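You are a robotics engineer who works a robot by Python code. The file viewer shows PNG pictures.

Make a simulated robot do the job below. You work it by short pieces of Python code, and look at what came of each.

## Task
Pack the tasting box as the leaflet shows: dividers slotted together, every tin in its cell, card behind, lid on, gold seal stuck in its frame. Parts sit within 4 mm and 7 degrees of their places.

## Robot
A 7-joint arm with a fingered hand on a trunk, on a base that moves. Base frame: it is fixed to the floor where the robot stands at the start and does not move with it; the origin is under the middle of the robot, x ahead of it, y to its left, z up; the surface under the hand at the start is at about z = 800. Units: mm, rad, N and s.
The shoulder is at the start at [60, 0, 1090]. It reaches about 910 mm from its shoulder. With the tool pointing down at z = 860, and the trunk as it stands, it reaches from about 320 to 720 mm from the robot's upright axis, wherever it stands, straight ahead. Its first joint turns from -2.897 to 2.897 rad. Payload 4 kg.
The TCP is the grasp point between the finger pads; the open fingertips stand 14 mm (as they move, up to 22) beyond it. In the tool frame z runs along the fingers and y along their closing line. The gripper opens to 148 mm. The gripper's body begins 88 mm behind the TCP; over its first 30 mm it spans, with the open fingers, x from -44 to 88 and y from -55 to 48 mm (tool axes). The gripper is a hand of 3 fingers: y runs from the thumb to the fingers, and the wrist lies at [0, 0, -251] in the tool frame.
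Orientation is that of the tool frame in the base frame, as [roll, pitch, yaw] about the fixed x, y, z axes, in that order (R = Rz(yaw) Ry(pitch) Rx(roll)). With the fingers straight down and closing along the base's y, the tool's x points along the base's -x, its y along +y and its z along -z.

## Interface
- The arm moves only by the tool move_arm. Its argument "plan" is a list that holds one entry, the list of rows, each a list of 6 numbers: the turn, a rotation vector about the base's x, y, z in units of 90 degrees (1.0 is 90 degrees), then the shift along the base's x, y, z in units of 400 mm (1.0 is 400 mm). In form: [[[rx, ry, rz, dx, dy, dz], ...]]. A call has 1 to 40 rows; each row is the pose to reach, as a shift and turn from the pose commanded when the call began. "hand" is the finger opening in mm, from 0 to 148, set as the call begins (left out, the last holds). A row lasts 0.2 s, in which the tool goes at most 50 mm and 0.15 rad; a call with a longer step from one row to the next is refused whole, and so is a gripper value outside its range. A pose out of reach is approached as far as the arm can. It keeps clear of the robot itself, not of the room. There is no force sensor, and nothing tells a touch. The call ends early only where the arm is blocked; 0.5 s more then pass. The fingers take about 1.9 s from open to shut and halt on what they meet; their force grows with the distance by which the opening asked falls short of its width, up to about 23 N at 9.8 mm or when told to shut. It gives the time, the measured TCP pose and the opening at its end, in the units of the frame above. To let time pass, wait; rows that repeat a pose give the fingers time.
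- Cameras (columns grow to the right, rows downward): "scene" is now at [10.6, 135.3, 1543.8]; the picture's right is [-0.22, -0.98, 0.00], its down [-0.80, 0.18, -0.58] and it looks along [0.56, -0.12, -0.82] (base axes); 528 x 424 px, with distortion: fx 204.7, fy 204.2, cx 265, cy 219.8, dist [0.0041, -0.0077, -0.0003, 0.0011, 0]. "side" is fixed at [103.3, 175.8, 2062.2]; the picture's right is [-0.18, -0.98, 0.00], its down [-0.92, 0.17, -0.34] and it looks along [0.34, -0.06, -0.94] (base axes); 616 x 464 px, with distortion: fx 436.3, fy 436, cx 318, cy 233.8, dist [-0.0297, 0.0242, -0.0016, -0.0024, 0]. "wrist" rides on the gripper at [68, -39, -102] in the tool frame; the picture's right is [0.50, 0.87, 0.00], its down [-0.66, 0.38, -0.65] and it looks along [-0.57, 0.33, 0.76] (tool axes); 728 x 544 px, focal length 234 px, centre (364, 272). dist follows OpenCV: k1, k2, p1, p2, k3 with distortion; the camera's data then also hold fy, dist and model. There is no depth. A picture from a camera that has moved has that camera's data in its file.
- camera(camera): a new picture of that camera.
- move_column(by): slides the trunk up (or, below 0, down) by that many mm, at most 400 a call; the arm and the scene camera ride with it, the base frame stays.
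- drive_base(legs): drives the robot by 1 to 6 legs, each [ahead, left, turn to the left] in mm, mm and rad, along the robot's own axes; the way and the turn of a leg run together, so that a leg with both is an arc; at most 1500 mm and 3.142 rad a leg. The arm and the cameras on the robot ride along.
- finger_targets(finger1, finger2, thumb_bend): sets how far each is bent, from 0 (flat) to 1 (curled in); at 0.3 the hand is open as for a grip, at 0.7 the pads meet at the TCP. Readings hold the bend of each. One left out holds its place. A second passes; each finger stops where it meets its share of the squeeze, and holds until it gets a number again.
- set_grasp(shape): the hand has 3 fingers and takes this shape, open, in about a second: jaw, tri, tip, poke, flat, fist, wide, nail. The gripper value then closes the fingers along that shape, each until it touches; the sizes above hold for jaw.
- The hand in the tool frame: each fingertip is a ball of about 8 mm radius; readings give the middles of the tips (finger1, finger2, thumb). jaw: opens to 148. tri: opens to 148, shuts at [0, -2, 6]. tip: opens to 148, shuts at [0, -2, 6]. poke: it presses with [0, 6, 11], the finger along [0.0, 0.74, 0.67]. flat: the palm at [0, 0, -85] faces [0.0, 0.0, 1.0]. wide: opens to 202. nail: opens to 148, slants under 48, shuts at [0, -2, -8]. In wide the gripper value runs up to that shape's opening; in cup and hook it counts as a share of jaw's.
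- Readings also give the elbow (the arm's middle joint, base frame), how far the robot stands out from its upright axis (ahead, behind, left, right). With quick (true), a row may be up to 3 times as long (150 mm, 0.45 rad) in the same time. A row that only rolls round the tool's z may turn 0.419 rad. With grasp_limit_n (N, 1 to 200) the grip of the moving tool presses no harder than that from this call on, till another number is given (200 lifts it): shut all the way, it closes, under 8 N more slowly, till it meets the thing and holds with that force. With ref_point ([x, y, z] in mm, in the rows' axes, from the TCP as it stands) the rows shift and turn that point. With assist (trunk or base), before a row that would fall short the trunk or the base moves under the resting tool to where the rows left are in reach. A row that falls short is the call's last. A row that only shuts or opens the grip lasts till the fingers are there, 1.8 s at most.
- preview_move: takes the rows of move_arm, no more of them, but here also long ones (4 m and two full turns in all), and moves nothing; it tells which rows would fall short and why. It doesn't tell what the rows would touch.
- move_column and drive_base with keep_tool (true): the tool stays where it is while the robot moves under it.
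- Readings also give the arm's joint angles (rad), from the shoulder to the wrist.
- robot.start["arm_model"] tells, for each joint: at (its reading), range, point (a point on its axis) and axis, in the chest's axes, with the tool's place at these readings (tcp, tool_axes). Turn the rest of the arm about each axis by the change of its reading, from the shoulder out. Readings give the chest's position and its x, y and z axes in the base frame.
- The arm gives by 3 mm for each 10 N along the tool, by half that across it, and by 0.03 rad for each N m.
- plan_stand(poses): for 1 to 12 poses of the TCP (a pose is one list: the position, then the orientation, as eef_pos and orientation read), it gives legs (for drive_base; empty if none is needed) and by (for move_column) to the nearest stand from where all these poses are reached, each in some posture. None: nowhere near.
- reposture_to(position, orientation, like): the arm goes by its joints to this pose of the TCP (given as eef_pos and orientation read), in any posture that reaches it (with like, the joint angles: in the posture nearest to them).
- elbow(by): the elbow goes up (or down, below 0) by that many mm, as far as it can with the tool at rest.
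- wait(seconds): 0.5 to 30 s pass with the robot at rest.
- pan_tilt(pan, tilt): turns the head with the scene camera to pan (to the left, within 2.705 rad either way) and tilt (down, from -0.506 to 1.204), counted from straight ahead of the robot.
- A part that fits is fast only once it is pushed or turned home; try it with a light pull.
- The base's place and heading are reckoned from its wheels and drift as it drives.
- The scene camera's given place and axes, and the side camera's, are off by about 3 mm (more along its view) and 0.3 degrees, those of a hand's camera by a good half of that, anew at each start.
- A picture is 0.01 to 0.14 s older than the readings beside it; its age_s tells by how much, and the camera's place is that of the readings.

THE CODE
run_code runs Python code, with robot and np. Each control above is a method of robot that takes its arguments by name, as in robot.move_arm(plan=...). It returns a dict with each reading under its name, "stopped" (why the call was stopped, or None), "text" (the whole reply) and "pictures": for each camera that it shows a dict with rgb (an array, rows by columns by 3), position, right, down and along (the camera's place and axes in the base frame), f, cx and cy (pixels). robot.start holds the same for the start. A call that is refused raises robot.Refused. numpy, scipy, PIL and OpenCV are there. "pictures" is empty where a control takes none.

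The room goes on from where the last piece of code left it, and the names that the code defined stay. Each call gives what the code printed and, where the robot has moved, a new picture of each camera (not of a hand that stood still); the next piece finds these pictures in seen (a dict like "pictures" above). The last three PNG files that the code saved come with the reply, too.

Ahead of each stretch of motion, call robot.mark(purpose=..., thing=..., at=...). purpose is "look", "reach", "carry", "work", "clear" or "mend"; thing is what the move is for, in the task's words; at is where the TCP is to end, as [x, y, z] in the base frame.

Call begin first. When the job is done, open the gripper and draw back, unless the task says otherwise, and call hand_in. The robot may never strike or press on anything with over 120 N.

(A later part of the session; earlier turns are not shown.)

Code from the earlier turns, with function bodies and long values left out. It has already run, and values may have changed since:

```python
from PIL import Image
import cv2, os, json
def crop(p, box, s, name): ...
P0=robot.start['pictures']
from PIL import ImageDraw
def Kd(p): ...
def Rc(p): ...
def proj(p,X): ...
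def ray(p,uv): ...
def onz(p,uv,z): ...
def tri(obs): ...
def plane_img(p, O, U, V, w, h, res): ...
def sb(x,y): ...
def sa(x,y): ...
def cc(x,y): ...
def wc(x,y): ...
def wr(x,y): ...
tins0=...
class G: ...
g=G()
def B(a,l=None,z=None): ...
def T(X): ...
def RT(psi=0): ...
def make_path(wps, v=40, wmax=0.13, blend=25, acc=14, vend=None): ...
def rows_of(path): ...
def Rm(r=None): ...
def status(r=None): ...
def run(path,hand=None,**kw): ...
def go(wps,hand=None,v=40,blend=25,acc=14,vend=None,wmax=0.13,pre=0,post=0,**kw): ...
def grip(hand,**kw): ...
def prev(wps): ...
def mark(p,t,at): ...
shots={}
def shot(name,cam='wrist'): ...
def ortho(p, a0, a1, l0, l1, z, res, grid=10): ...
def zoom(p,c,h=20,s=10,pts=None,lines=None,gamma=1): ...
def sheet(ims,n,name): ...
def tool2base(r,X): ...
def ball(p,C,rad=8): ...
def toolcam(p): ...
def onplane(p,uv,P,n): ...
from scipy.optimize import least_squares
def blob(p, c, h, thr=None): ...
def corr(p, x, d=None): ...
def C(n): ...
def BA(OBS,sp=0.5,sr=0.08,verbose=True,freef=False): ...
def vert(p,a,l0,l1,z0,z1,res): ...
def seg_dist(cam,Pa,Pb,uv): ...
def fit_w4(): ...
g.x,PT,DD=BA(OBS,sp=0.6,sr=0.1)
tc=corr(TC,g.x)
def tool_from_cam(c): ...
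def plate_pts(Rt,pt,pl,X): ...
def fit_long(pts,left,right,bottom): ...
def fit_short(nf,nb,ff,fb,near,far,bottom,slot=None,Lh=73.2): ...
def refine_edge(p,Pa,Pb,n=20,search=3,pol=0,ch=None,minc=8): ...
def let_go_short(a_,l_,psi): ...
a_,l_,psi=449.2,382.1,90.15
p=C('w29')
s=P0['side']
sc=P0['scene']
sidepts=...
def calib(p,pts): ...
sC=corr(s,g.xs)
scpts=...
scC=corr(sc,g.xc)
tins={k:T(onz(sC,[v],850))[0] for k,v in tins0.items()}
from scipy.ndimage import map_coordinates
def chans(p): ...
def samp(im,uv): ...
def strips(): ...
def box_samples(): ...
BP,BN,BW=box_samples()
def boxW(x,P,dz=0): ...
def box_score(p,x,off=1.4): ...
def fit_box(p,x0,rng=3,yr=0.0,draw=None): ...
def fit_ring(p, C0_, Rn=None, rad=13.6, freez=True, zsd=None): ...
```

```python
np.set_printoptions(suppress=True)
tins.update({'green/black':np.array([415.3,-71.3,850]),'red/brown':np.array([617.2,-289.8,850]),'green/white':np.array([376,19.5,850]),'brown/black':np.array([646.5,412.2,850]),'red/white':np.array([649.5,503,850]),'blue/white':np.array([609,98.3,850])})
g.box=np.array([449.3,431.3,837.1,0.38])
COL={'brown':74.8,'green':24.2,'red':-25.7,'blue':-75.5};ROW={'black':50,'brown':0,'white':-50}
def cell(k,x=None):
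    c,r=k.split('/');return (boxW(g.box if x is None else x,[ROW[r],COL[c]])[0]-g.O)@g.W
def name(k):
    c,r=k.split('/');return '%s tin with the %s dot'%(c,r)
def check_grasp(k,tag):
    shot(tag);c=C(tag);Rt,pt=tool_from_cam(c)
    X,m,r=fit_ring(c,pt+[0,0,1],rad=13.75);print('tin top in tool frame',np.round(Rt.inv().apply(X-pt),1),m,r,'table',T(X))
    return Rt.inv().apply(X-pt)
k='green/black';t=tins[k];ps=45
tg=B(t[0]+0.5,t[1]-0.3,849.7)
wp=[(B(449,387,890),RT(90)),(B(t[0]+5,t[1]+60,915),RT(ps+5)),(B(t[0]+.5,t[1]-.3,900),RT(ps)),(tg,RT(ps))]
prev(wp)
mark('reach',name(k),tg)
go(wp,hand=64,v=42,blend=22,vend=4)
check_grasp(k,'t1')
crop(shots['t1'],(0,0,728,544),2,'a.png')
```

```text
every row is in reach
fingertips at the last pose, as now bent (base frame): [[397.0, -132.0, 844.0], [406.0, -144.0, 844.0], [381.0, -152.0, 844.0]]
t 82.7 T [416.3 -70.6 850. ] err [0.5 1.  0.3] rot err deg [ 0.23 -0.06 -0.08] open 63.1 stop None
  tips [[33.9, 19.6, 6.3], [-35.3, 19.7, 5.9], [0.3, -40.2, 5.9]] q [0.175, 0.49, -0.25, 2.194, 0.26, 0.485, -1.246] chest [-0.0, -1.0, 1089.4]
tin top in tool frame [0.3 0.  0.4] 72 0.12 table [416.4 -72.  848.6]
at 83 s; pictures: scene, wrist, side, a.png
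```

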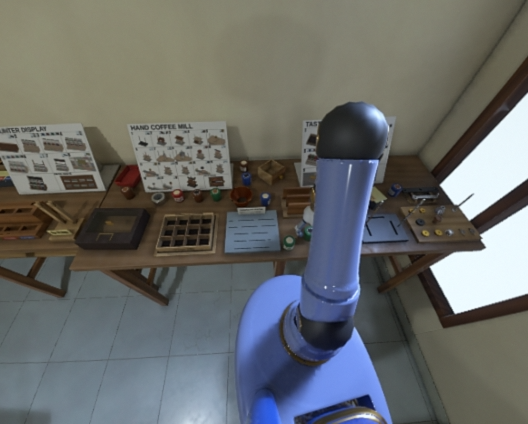

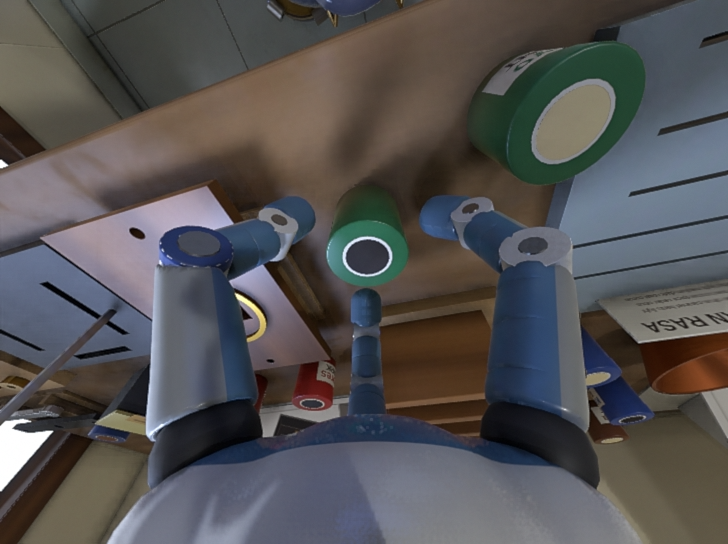

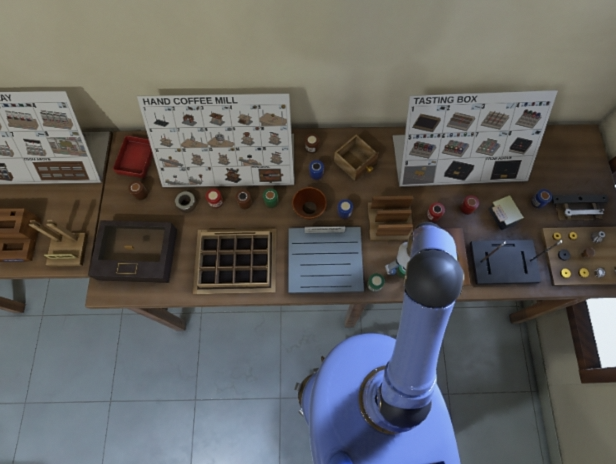

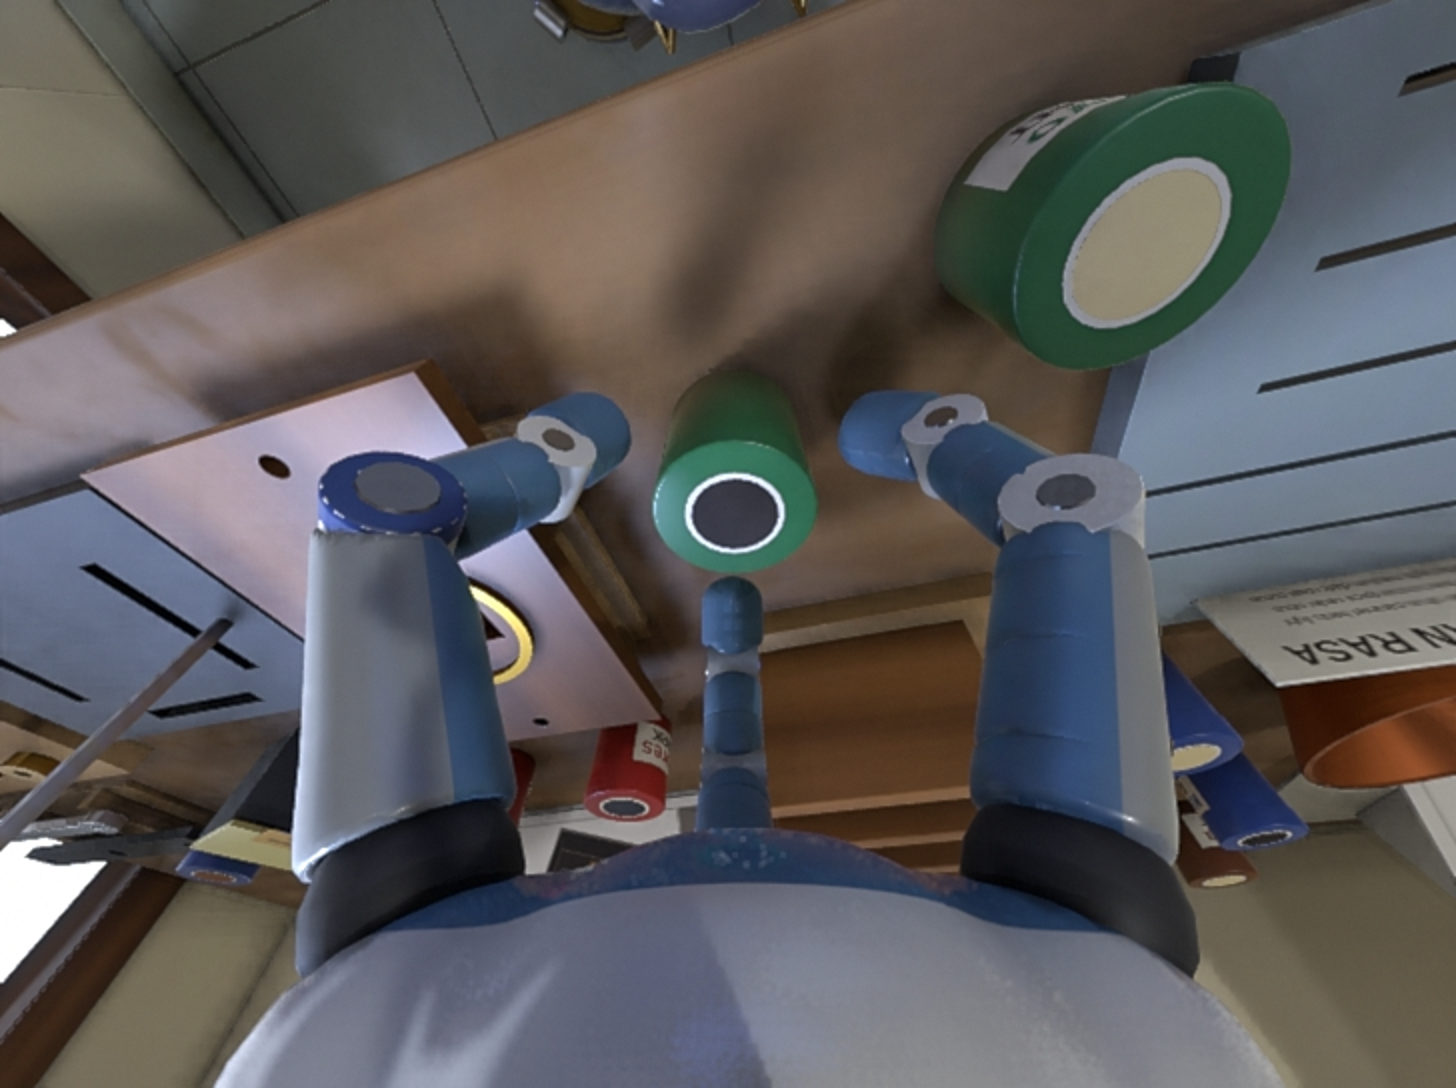

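```python
def fit_tin(p,X0,H=49,draw=None):
    # full pose of the held tin in the tool frame: ring + side outlines + bottom arc
    q=dict(tc);q['rgb']=p['rgb'];q.pop('ch',None);im=chans(q)
    X,m,r=fit_ring(q,X0,rad=13.75)
    return X,m,r,q
grip(0,grasp_limit_n=12)
ce=cell(k);psi=80
mark('carry',name(k),B(ce[0],ce[1],856))
hov=B(ce[0]+0.5,ce[1]-0.5,893)
wp=[(B(t[0]+.5,t[1]-.3,880),RT(ps)),(B(t[0]+6,t[1]+15,922),RT(ps+2)),(B(ce[0]-8,ce[1]-40,925),RT(psi-3)),(B(ce[0]+.5,ce[1]-.5,912),RT(psi)),(hov,RT(psi))]
go(wp,v=42,blend=20,acc=8,vend=5)
shot('t2');c=C('t2');xb=fit_box(c,g.box,draw='a.png');Rt,pt=tool_from_cam(c)
X,m,r,q=fit_tin(c,[0,0,0]);print('tin in tool',np.round(X,2),m,r,'top at',T(Rt.apply(X)+pt),'cell',np.round(cell(k,xb),1))
def tin_lines(q,X,ax=np.array([0,0,1.]),H=49,R=22):
    t=np.linspace(0,2*np.pi,80);e1=np.cross([0,1,0],ax);e1/=np.linalg.norm(e1);e2=np.cross(ax,e1);D=np.outer(np.cos(t),e1)+np.outer(np.sin(t),e2)
    return [proj(q,X+D*13.75),proj(q,X+D*R+ax*1),proj(q,X+D*R+ax*(H-1))]
sheet([zoom(c,(367,237),60,8,lines=tin_lines(q,X),gamma=0.7)],1,'b.png')
```

```text
t 84.4 T [416.2 -70.7 849.9] err [0.4 0.9 0.2] rot err deg [ 0.23 -0.06 -0.08] open 40.3 stop None
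  tips [[22.9, 14.7, 5.9], [-24.8, 14.4, 5.7], [-0.1, -25.9, 6.4]] q [0.176, 0.49, -0.25, 2.194, 0.26, 0.485, -1.246] chest [-0.0, -1.1, 1089.3]
t 89.3 T [501.  454.5 891.2] err [ 1.3 -0.8 -1.8] rot err deg [-0.06 -0.16  0.1 ] open 39.3 stop None
  tips [[22.9, 14.7, 5.9], [-25.5, 14.3, 6.3], [-0.1, -25.9, 6.4]] q [-0.646, 1.056, -0.051, 0.88, 0.045, 1.204, -0.625] chest [0.2, 0.1, 1088.7]
box [449.56 431.24 835.73   0.39] n 132 151 rms 0.19
tin in tool [-1.92  1.26 -0.09] 72 0.13 top at [501.7 457.  889.8] cell [499.4 455.8 835.7]
at 89 s; pictures: scene, wrist, side, a.png, b.png
```

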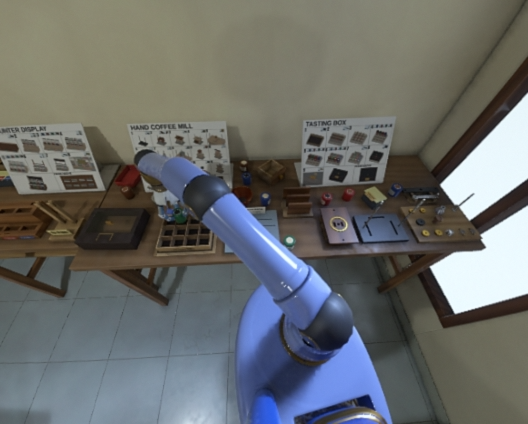

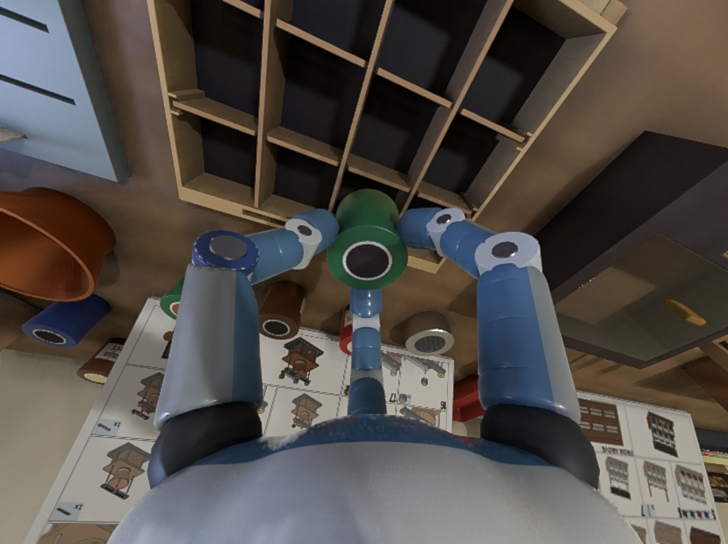

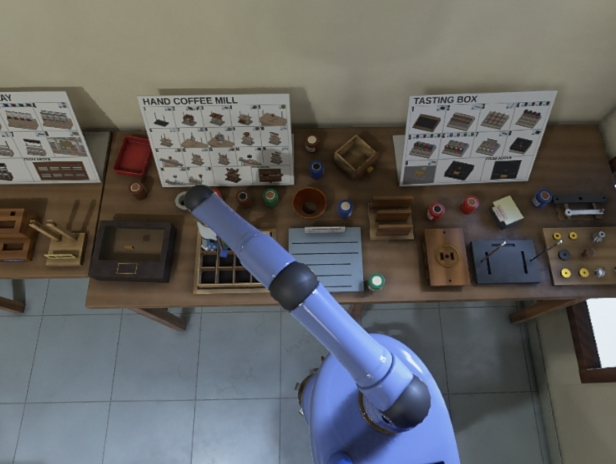

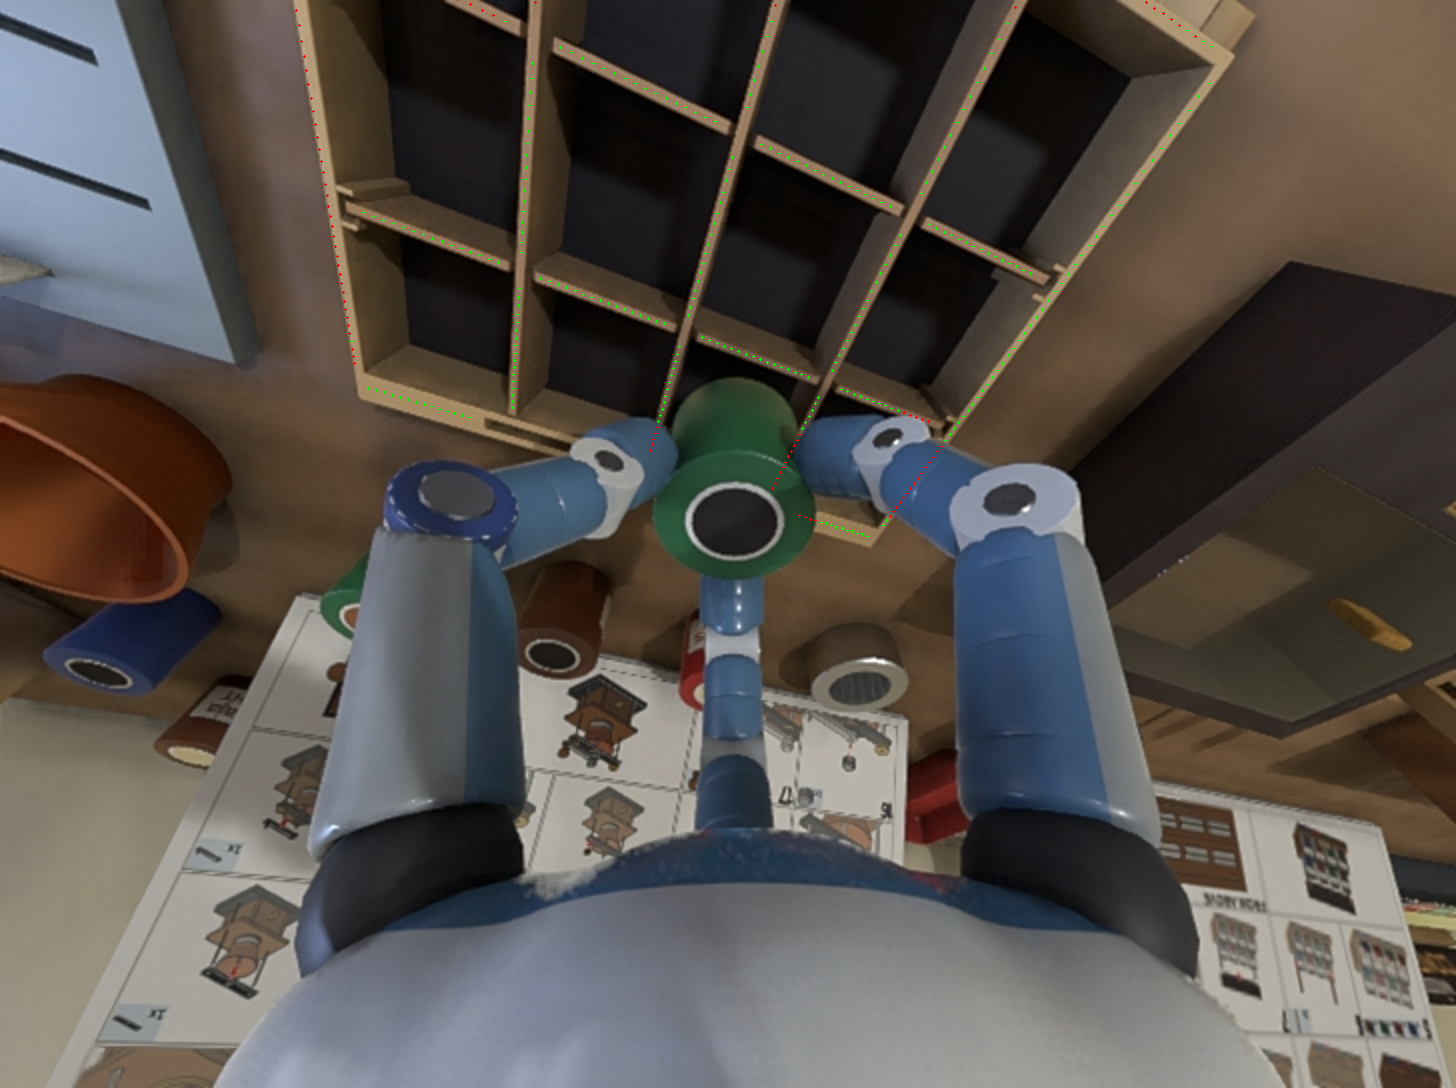

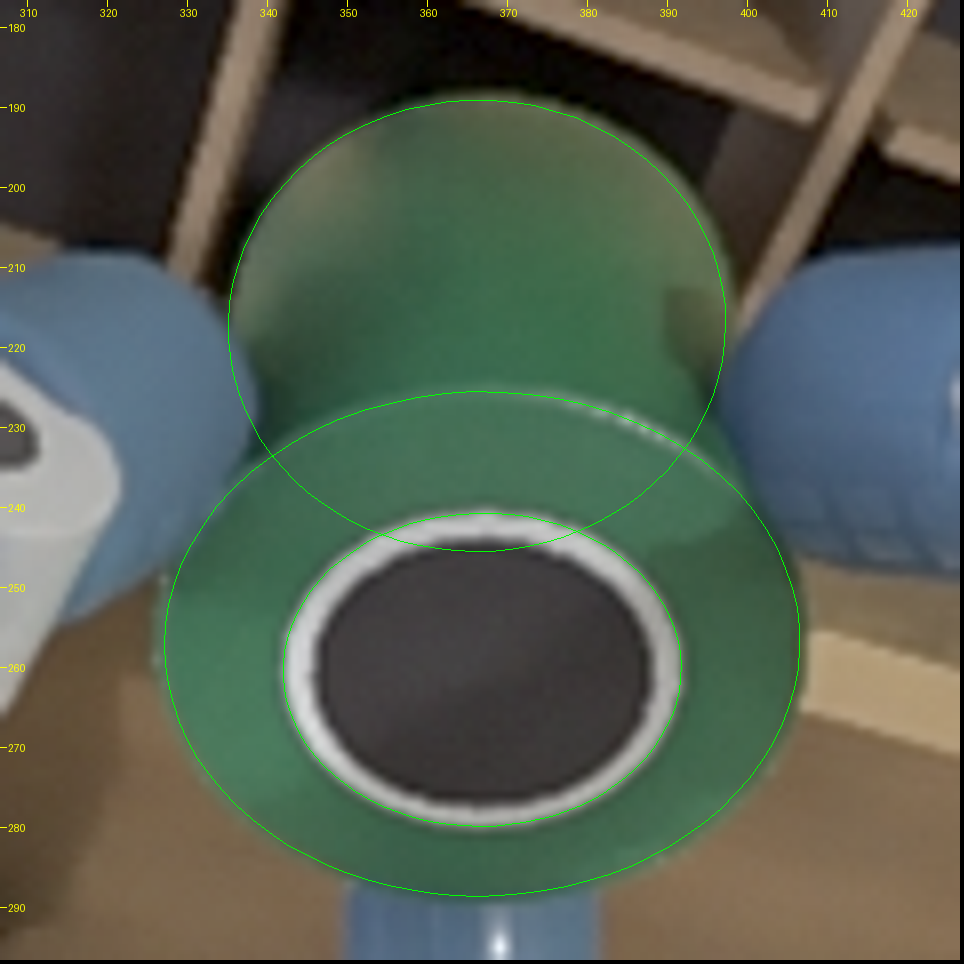

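```python
RING=13.6
def measure_place(k,tag,rng=3,yr=0,draw=None):
    shot(tag);c=C(tag);xb=fit_box(c,g.box,rng=rng,yr=yr,draw=draw);Rt,pt=tool_from_cam(c)
    q=dict(tc);q['rgb']=c['rgb'];q.pop('ch',None)
    X,m,r=fit_ring(q,[0,0,0],rad=RING)
    tp=np.array(g.last['fingertips'])[:,:2];cc_=np.linalg.solve(2*(tp[1:]-tp[0]),(tp[1:]**2).sum(1)-(tp[0]**2).sum())
    top=(Rt.apply(X)+pt-g.O)@g.W;mid=(Rt.apply(X+[0,0,35])+pt-g.O)@g.W;ce=cell(k,xb)
    d=np.r_[ce[:2]-mid[:2],ce[2]+19.7-top[2]]
    print('tin in tool',np.round(X,2),m,r,'by tips',np.round(cc_,1),'top',np.round(top,1),'cell',np.round(ce,1),'shift',np.round(d,1))
    g.q=q;g.X=X;g.xb=xb
    return d
d=measure_place(k,'t2')
cur=T(g.p)
go([(B(cur[0]+d[0],cur[1]+d[1],cur[2]-4),g.R),(B(cur[0]+d[0],cur[1]+d[1],cur[2]+d[2]-1.2),g.R)],v=10,acc=4,blend=2,vend=2.5)
d=measure_place(k,'t3')
crop(shots['t3'],(220,120,520,340),4,'a.png')
```

```text
box [449.57 431.24 835.73   0.4 ] n 132 151 rms 0.19
tin in tool [-1.12  0.79 -1.24] 72 0.13 by tips [-1.2  1.5] top [500.8 456.7 891. ] cell [499.4 455.8 835.7] shift [ -1.5  -0.9 -35.5]
t 91.0 T [496.9 454.1 855.5] err [-1.3 -0.3 -0.8] rot err deg [ 0.06 -0.19  0.1 ] open 39.3 stop None
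  tips [[22.9, 14.7, 5.9], [-25.5, 14.3, 6.3], [-0.1, -25.9, 6.4]] q [-0.648, 1.091, -0.045, 0.923, 0.044, 1.124, -0.623] chest [0.0, -0.0, 1088.7]
box [450.33 431.98 837.63   0.36] n 109 131 rms 0.18
tin in tool [-1.14  0.78 -1.25] 72 0.13 by tips [-1.2  1.5] top [498.8 456.  857.2] cell [500.2 456.5 837.6] shift [1.2 0.5 0.1]
at 91 s; pictures: scene, wrist, side, a.png
```

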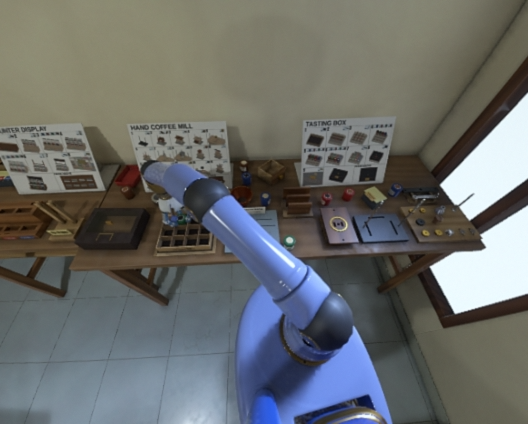

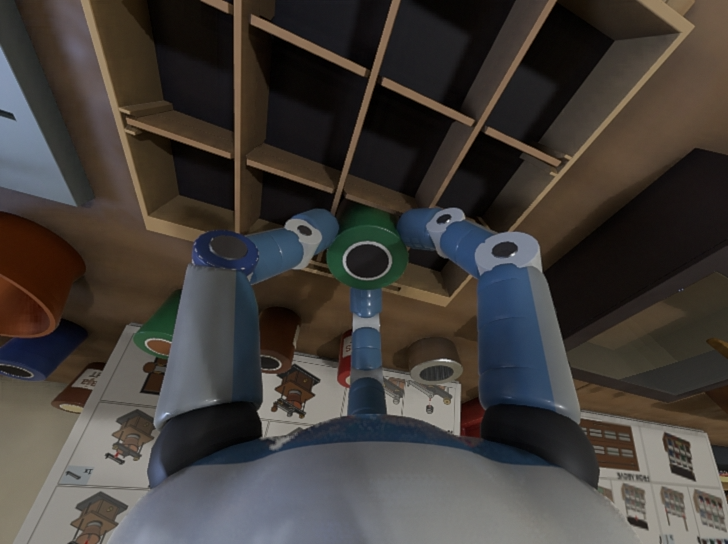

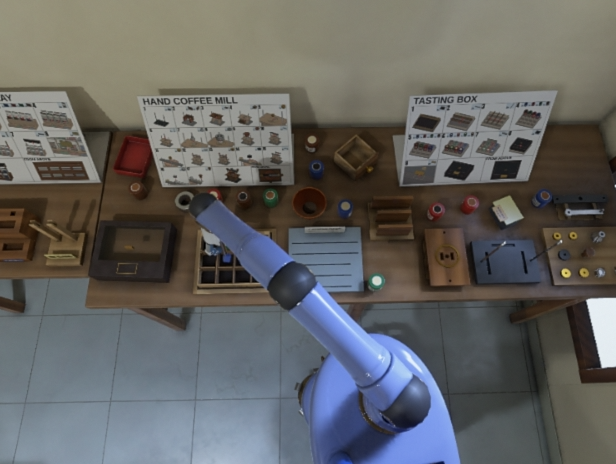

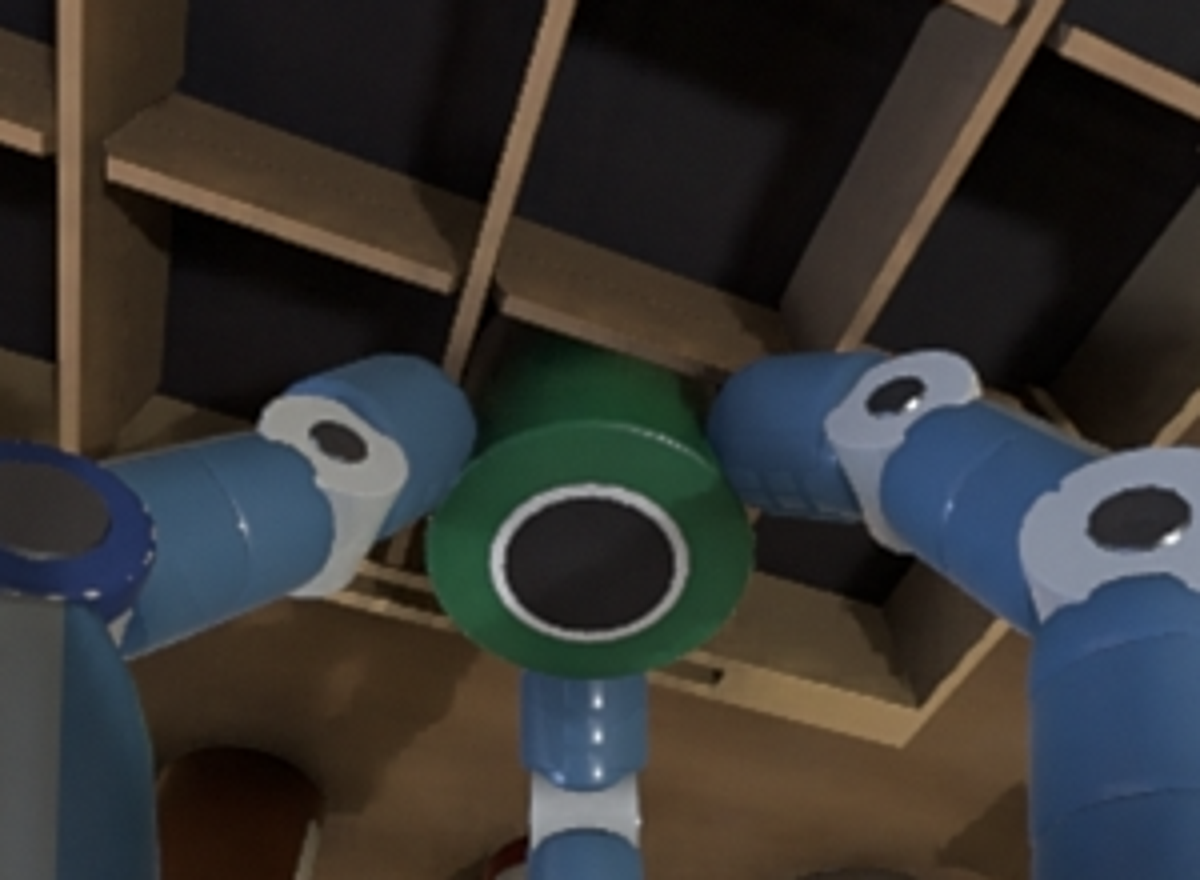

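```python
mark('clear',name(k),g.p+[0,0,40])
grip(54)
d=measure_place(k,'t4')
s=seen['side'] if 'side' in seen else s
sheet([zoom(P0['side'],(505,250),45,6),zoom(shots['w0'],(80,50),80,3.4.__floor__()),zoom(shots['t1'],(60,360),70,4),zoom(seen['scene'],(395,215),45,6),zoom(seen['side'],(510,250),45,6),zoom(seen['side'],(505,210),25,10)],3,'a.png')
```

```text
t 92.2 T [496.9 454.1 855.9] err [-1.3 -0.3 -0.4] rot err deg [ 0.06 -0.19  0.1 ] open 53.1 stop None
  tips [[30.1, 18.0, 5.6], [-31.4, 18.2, 5.5], [-0.3, -35.3, 6.4]] q [-0.648, 1.091, -0.045, 0.923, 0.044, 1.124, -0.623] chest [0.0, -0.0, 1088.7]
box [450.32 431.85 837.58   0.35] n 105 145 rms 0.17
tin in tool [-1.29  1.1  -0.31] 72 0.11 by tips [-0.7  0.3] top [499.1 456.2 856.7] cell [500.2 456.4 837.6] shift [0.9 0.1 0.6]
at 92 s; pictures: scene, wrist, side, a.png
```

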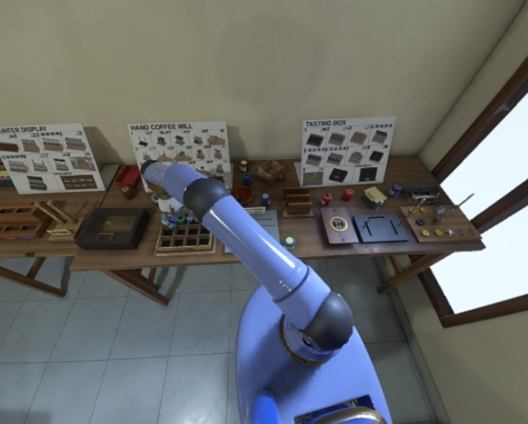

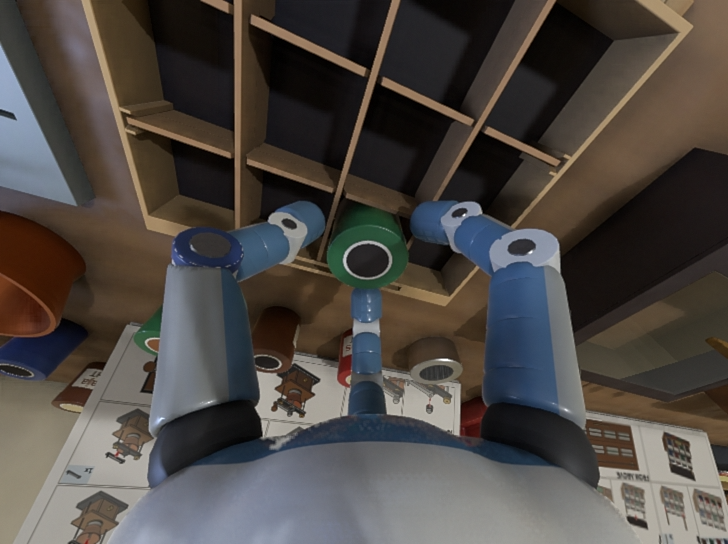

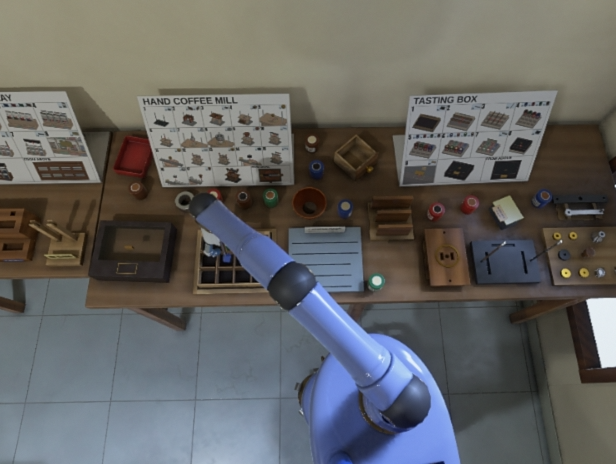

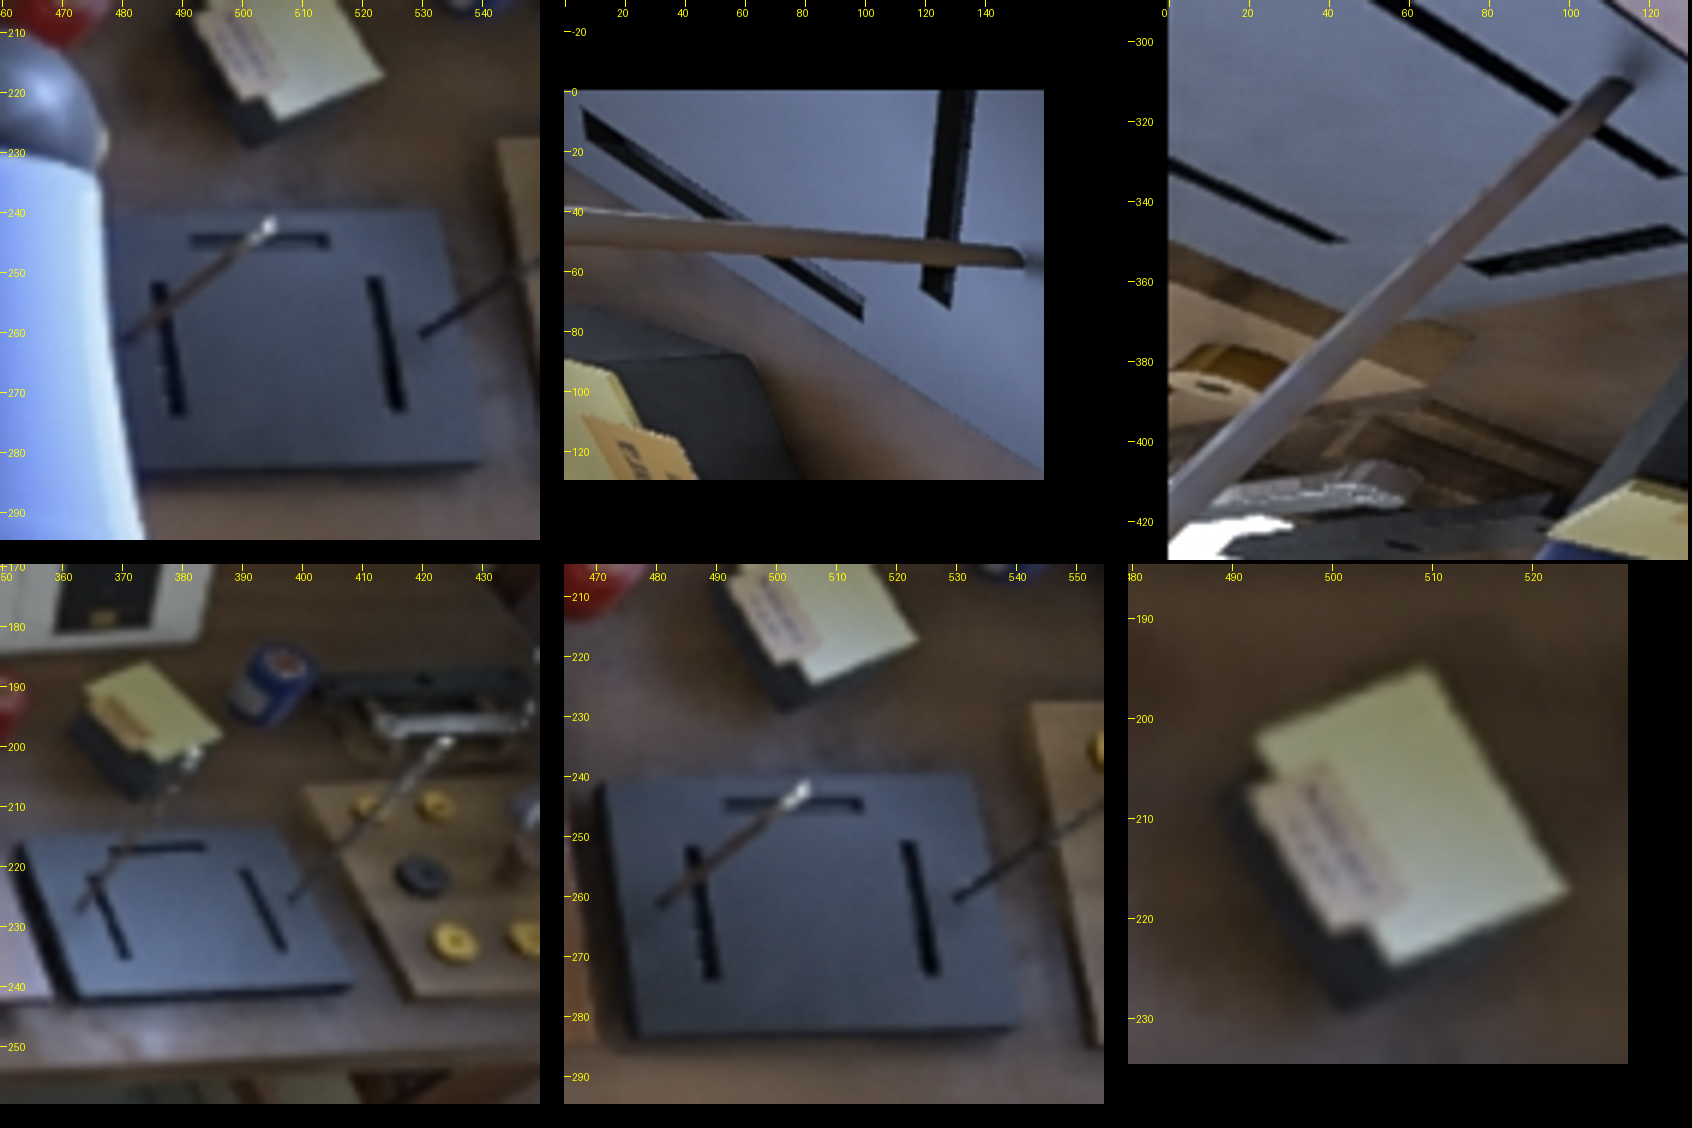

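```python
sc2=corr(seen['scene'],g.xc)
for nm,o in (('rod1 foot',[(sC,(480.5,261.5)),(C('w0'),(152,56)),(C('t1'),(113,310))]),('rod1 top',[(sC,(504.5,242)),(sc2,(382,200.5))]),('rod2 foot',[(sC,(530,260.5)),(sc2,(398,226))]),('rod2 top',[(sC,sa(906,805)),(sc2,(424,199))]),
  ('liner BL',[(sC,(492.2,202)),(sc2,(363.5,190)),(C('w0'),(56.5,173.5))]),('liner FL',[(sC,(506,224.8)),(sc2,(376,202.5)),(C('w0'),(0,90))]),('liner BR',[(sC,(509.5,194.5)),(sc2,(374,186))]),('liner FR',[(sC,(523.8,217)),(sc2,(386.5,198))]),
  ('panel front R',[(sC,sa(160,722)),(C('w0'),wc(558,515))]),('panel back R',[(sC,sa(167,581)),(C('w0'),wc(498,575))]),('panel mid R',[(sC,sa(155,651)),(C('w0'),wc(531,550))])):
    X,r=tri(o);print(nm,T(X),r)
X,m,r=fit_ring(C('t1'),B(tins['red/black']),rad=RING,freez=False);print(T(X),m,r)
```

```text
rod1 foot [ 434.7 -302.2  819.5] [array([-0.3, -0.5]), array([-0.7, -0.7]), array([-1.4, -1.1])]
rod1 top [ 435.1 -303.9  993.9] [array([-0.5, -0.2]), array([0.4, 0.1])]
rod2 foot [ 432.1 -450.9  824.8] [array([0., 0.]), array([-0., -0.])]
rod2 top [ 436.5 -456.3  992.3] [array([-0., -0.]), array([0., 0.])]
liner BL [ 609.4 -349.   860.5] [array([-0.3, -0.1]), array([0.2, 0.2]), array([-0.2,  0.4])]
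liner FL [ 528.6 -374.2  871.9] [array([-0.1,  0.3]), array([ 0.7, -0.6]), array([6.1, 1.5])]
liner BR [ 634.5 -407.5  858.5] [array([-0.2, -0.1]), array([0.2, 0. ])]
liner FR [ 560.6 -439.   856.4] [array([-0.5, -0.2]), array([0.4, 0.1])]
panel front R [531.2 -91.3 887.3] [array([ 0.3, -0.3]), array([ 0.9, -0.2])]
panel back R [ 621.5 -102.3  883.6] [array([-0.3,  0.2]), array([-0.8,  0.1])]
panel mid R [576.3 -92.2 885.6] [array([ 0.2, -0.1]), array([ 0.4, -0.1])]
[ 595.1 -181.1  850. ] 48 0.5
at 92 s; pictures: none, as the robot has not moved
```

```python
def check_grasp(k,tag):
    shot(tag);c=C(tag);Rt,pt=tool_from_cam(c)
    X,m,r=fit_ring(c,pt+[0,0,1],rad=RING);Xt=Rt.inv().apply(X-pt);print('tin top in tool frame',np.round(Xt,1),m,r,'table',T(X))
    return Xt
k='red/black';t=tins[k]=np.array([595,-181.5,850]);ps=0
tg=B(t[0]+0.5,t[1]-0.3,850.2)
cur=T(g.p)
wp=[(B(cur[0],cur[1],895),g.R),(B(520,330,935),RT(65)),(B(t[0]-8,t[1]+60,945),RT(ps+6)),(B(t[0]+.5,t[1]-.3,920),RT(ps)),(tg,RT(ps))]
prev(wp)
mark('reach',name(k),tg)
go(wp,hand=62,v=44,blend=22,vend=4)
check_grasp(k,'t5')
crop(shots['t5'],(0,0,728,544),2,'a.png')
```

```text
every row is in reach
fingertips at the last pose, as now bent (base frame): [[580.0, -251.0, 844.0], [570.0, -312.0, 844.0], [523.0, -272.0, 844.0]]
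t 97.7 T [ 595.5 -181.9  849.8] err [-0.  -0.1 -0.4] rot err deg [-0.06 -0.09 -0.11] open 61.0 stop None
  tips [[34.3, 20.1, 5.5], [-33.9, 19.2, 5.9], [-0.3, -39.0, 5.7]] q [0.283, 0.953, -0.387, 1.3, 0.386, 0.958, -0.576] chest [0.2, -0.7, 1091.0]
tin top in tool frame [ 1.4 -0.3 -1.2] 70 0.09 table [ 594.9 -181.3  851.5]
at 98 s; pictures: scene, wrist, side, a.png
```

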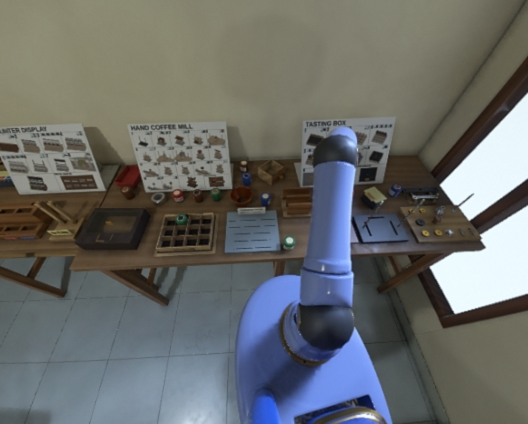

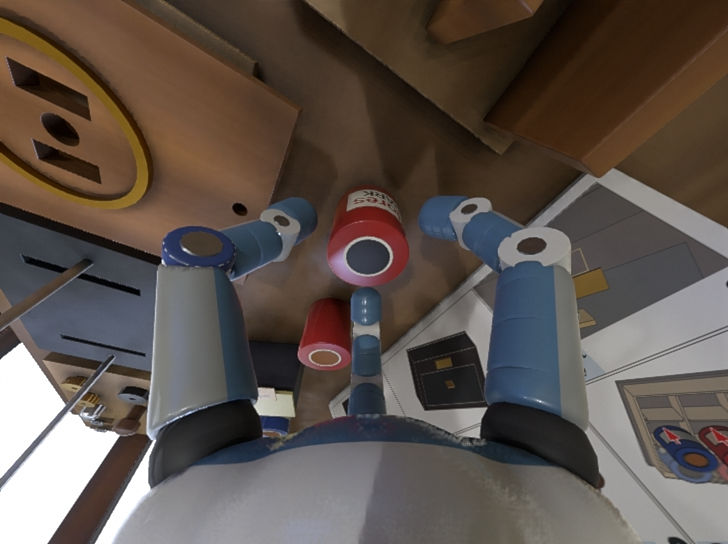

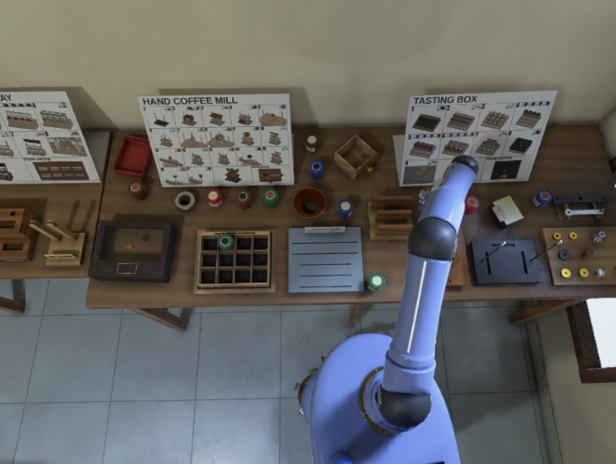

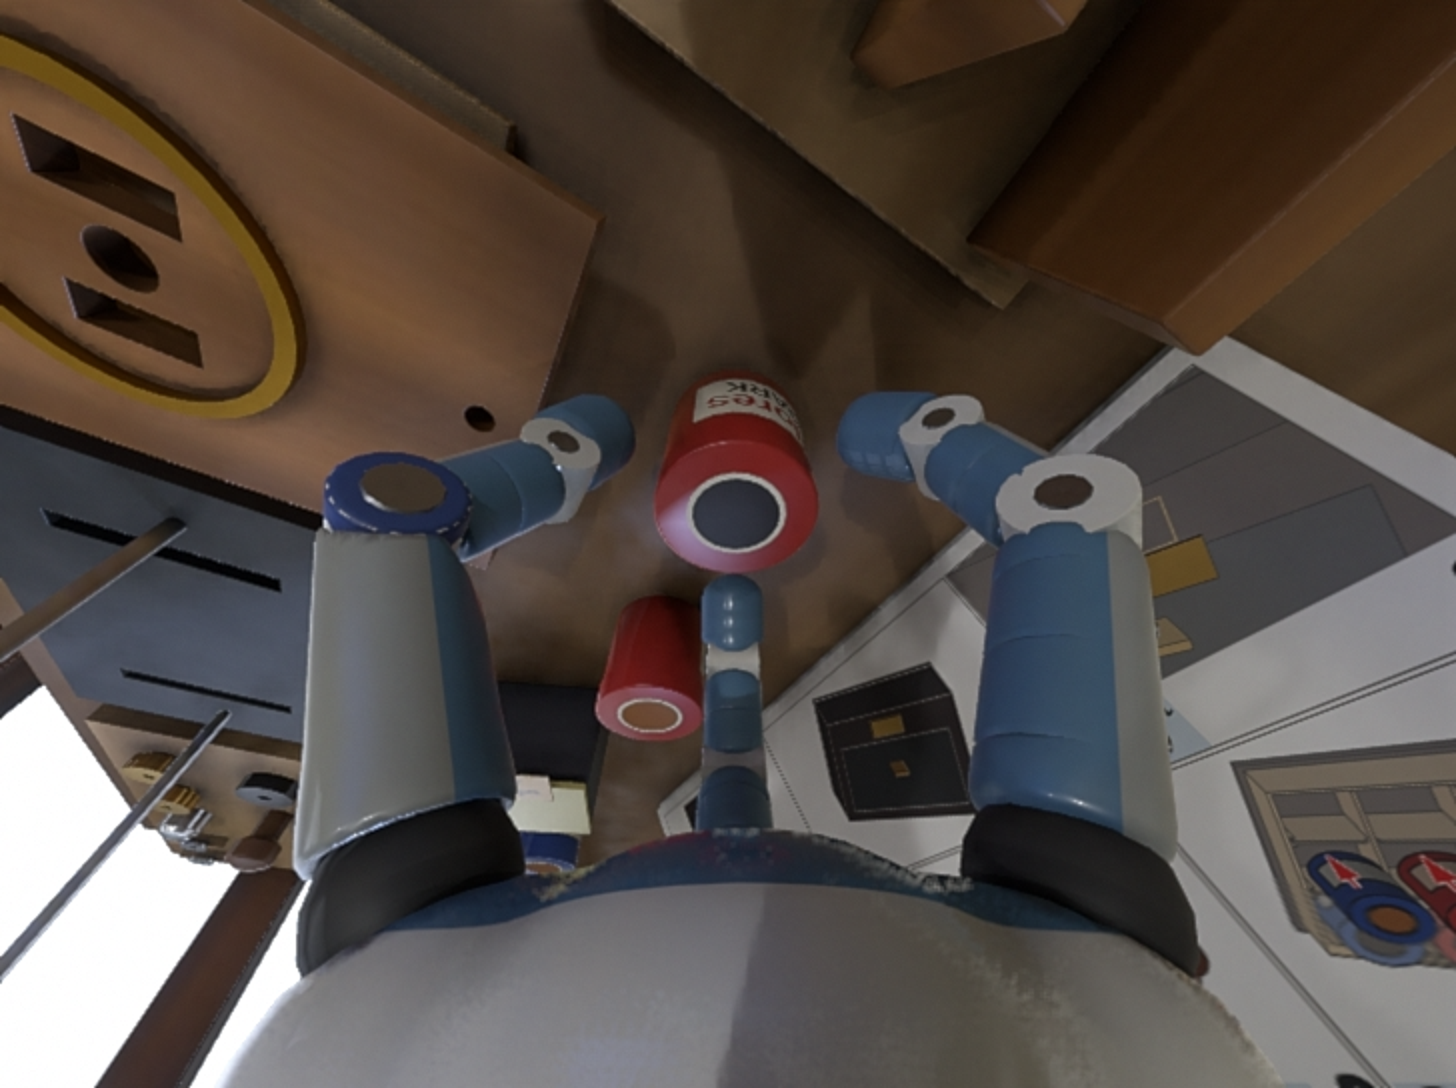

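```python
def measure_place(k,tag,rng=3,yr=0,draw=None):
    shot(tag);c=C(tag);xb=fit_box(c,g.box,rng=rng,yr=yr,draw=draw);Rt,pt=tool_from_cam(c)
    q=dict(tc);q['rgb']=c['rgb'];q.pop('ch',None)
    X,m,r=fit_ring(q,[0,0,0],rad=RING)
    tp=np.array(g.last['fingertips'])[:,:2];cc_=np.linalg.solve(2*(tp[1:]-tp[0]),(tp[1:]**2).sum(1)-(tp[0]**2).sum())
    top=(Rt.apply(X)+pt-g.O)@g.W;mid=(Rt.apply(X+[0,0,35])+pt-g.O)@g.W;ce=cell(k,xb)
    d=np.r_[ce[:2]-mid[:2],ce[2]+19.1-top[2]]
    print('tin in tool',np.round(X,2),m,r,'by tips',np.round(cc_,1),'top',np.round(top,1),'cell',np.round(ce,1),'shift',np.round(d,1))
    g.q=q;g.X=X;g.xb=xb;g.ok=(m>45 and r<0.3 and np.linalg.norm(X[:2]-cc_)<2.5)
    return d
def lower(d,gain=0.75):
    cur=(g.p-g.O)@g.W;dd=np.where(np.abs(d[:2])>1.6,d[:2]-0.4*np.sign(d[:2]),d[:2]*gain)
    go([(B(cur[0]+dd[0],cur[1]+dd[1],cur[2]-4),g.R),(B(cur[0]+dd[0],cur[1]+dd[1],cur[2]+d[2]-1.0),g.R)],v=11,acc=4,blend=2,vend=2.5)
grip(0)
ce=cell(k);psi=90
mark('carry',name(k),B(ce[0],ce[1],856))
wp=[(B(t[0]+.5,t[1]-.3,900),RT(ps)),(B(t[0]-5,t[1]+5,962),RT(ps+2)),(B(550,80,958),RT(45)),(B(ce[0]+3,ce[1]-30,935),RT(psi-3)),(B(ce[0],ce[1],915),RT(psi)),(B(ce[0],ce[1],893),RT(psi))]
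go(wp,v=44,blend=18,acc=8,vend=5)
d=measure_place(k,'t6',draw='a.png')
```

```text
t 99.0 T [ 595.6 -182.8  849.1] err [ 0.1 -1.  -1.1] rot err deg [-0.06 -0.09 -0.11] open 40.7 stop None
  tips [[24.0, 13.6, 5.8], [-23.7, 13.5, 5.8], [-0.2, -27.8, 6.4]] q [0.283, 0.955, -0.387, 1.3, 0.386, 0.956, -0.576] chest [0.3, -0.7, 1091.0]
t 104.3 T [498.1 404.8 891.7] err [-1.3 -1.2 -1.3] rot err deg [-0.09  0.23  0.18] open 40.2 stop None
  tips [[24.0, 13.6, 5.8], [-23.6, 12.9, 5.1], [0.3, -27.4, 5.6]] q [-0.564, 0.92, 0.002, 1.148, 0.002, 1.077, -0.845] chest [1.1, -0.4, 1090.4]
box [450.49 431.84 836.76   0.36] n 157 138 rms 0.2
tin in tool [ 0.84 -0.21 -2.16] 72 0.13 by tips [ 0.4 -0.1] top [498.1 405.7 894.3] cell [500.6 406.5 836.8] shift [  2.7   0.8 -38.4]
at 104 s; pictures: scene, wrist, side, a.png
```

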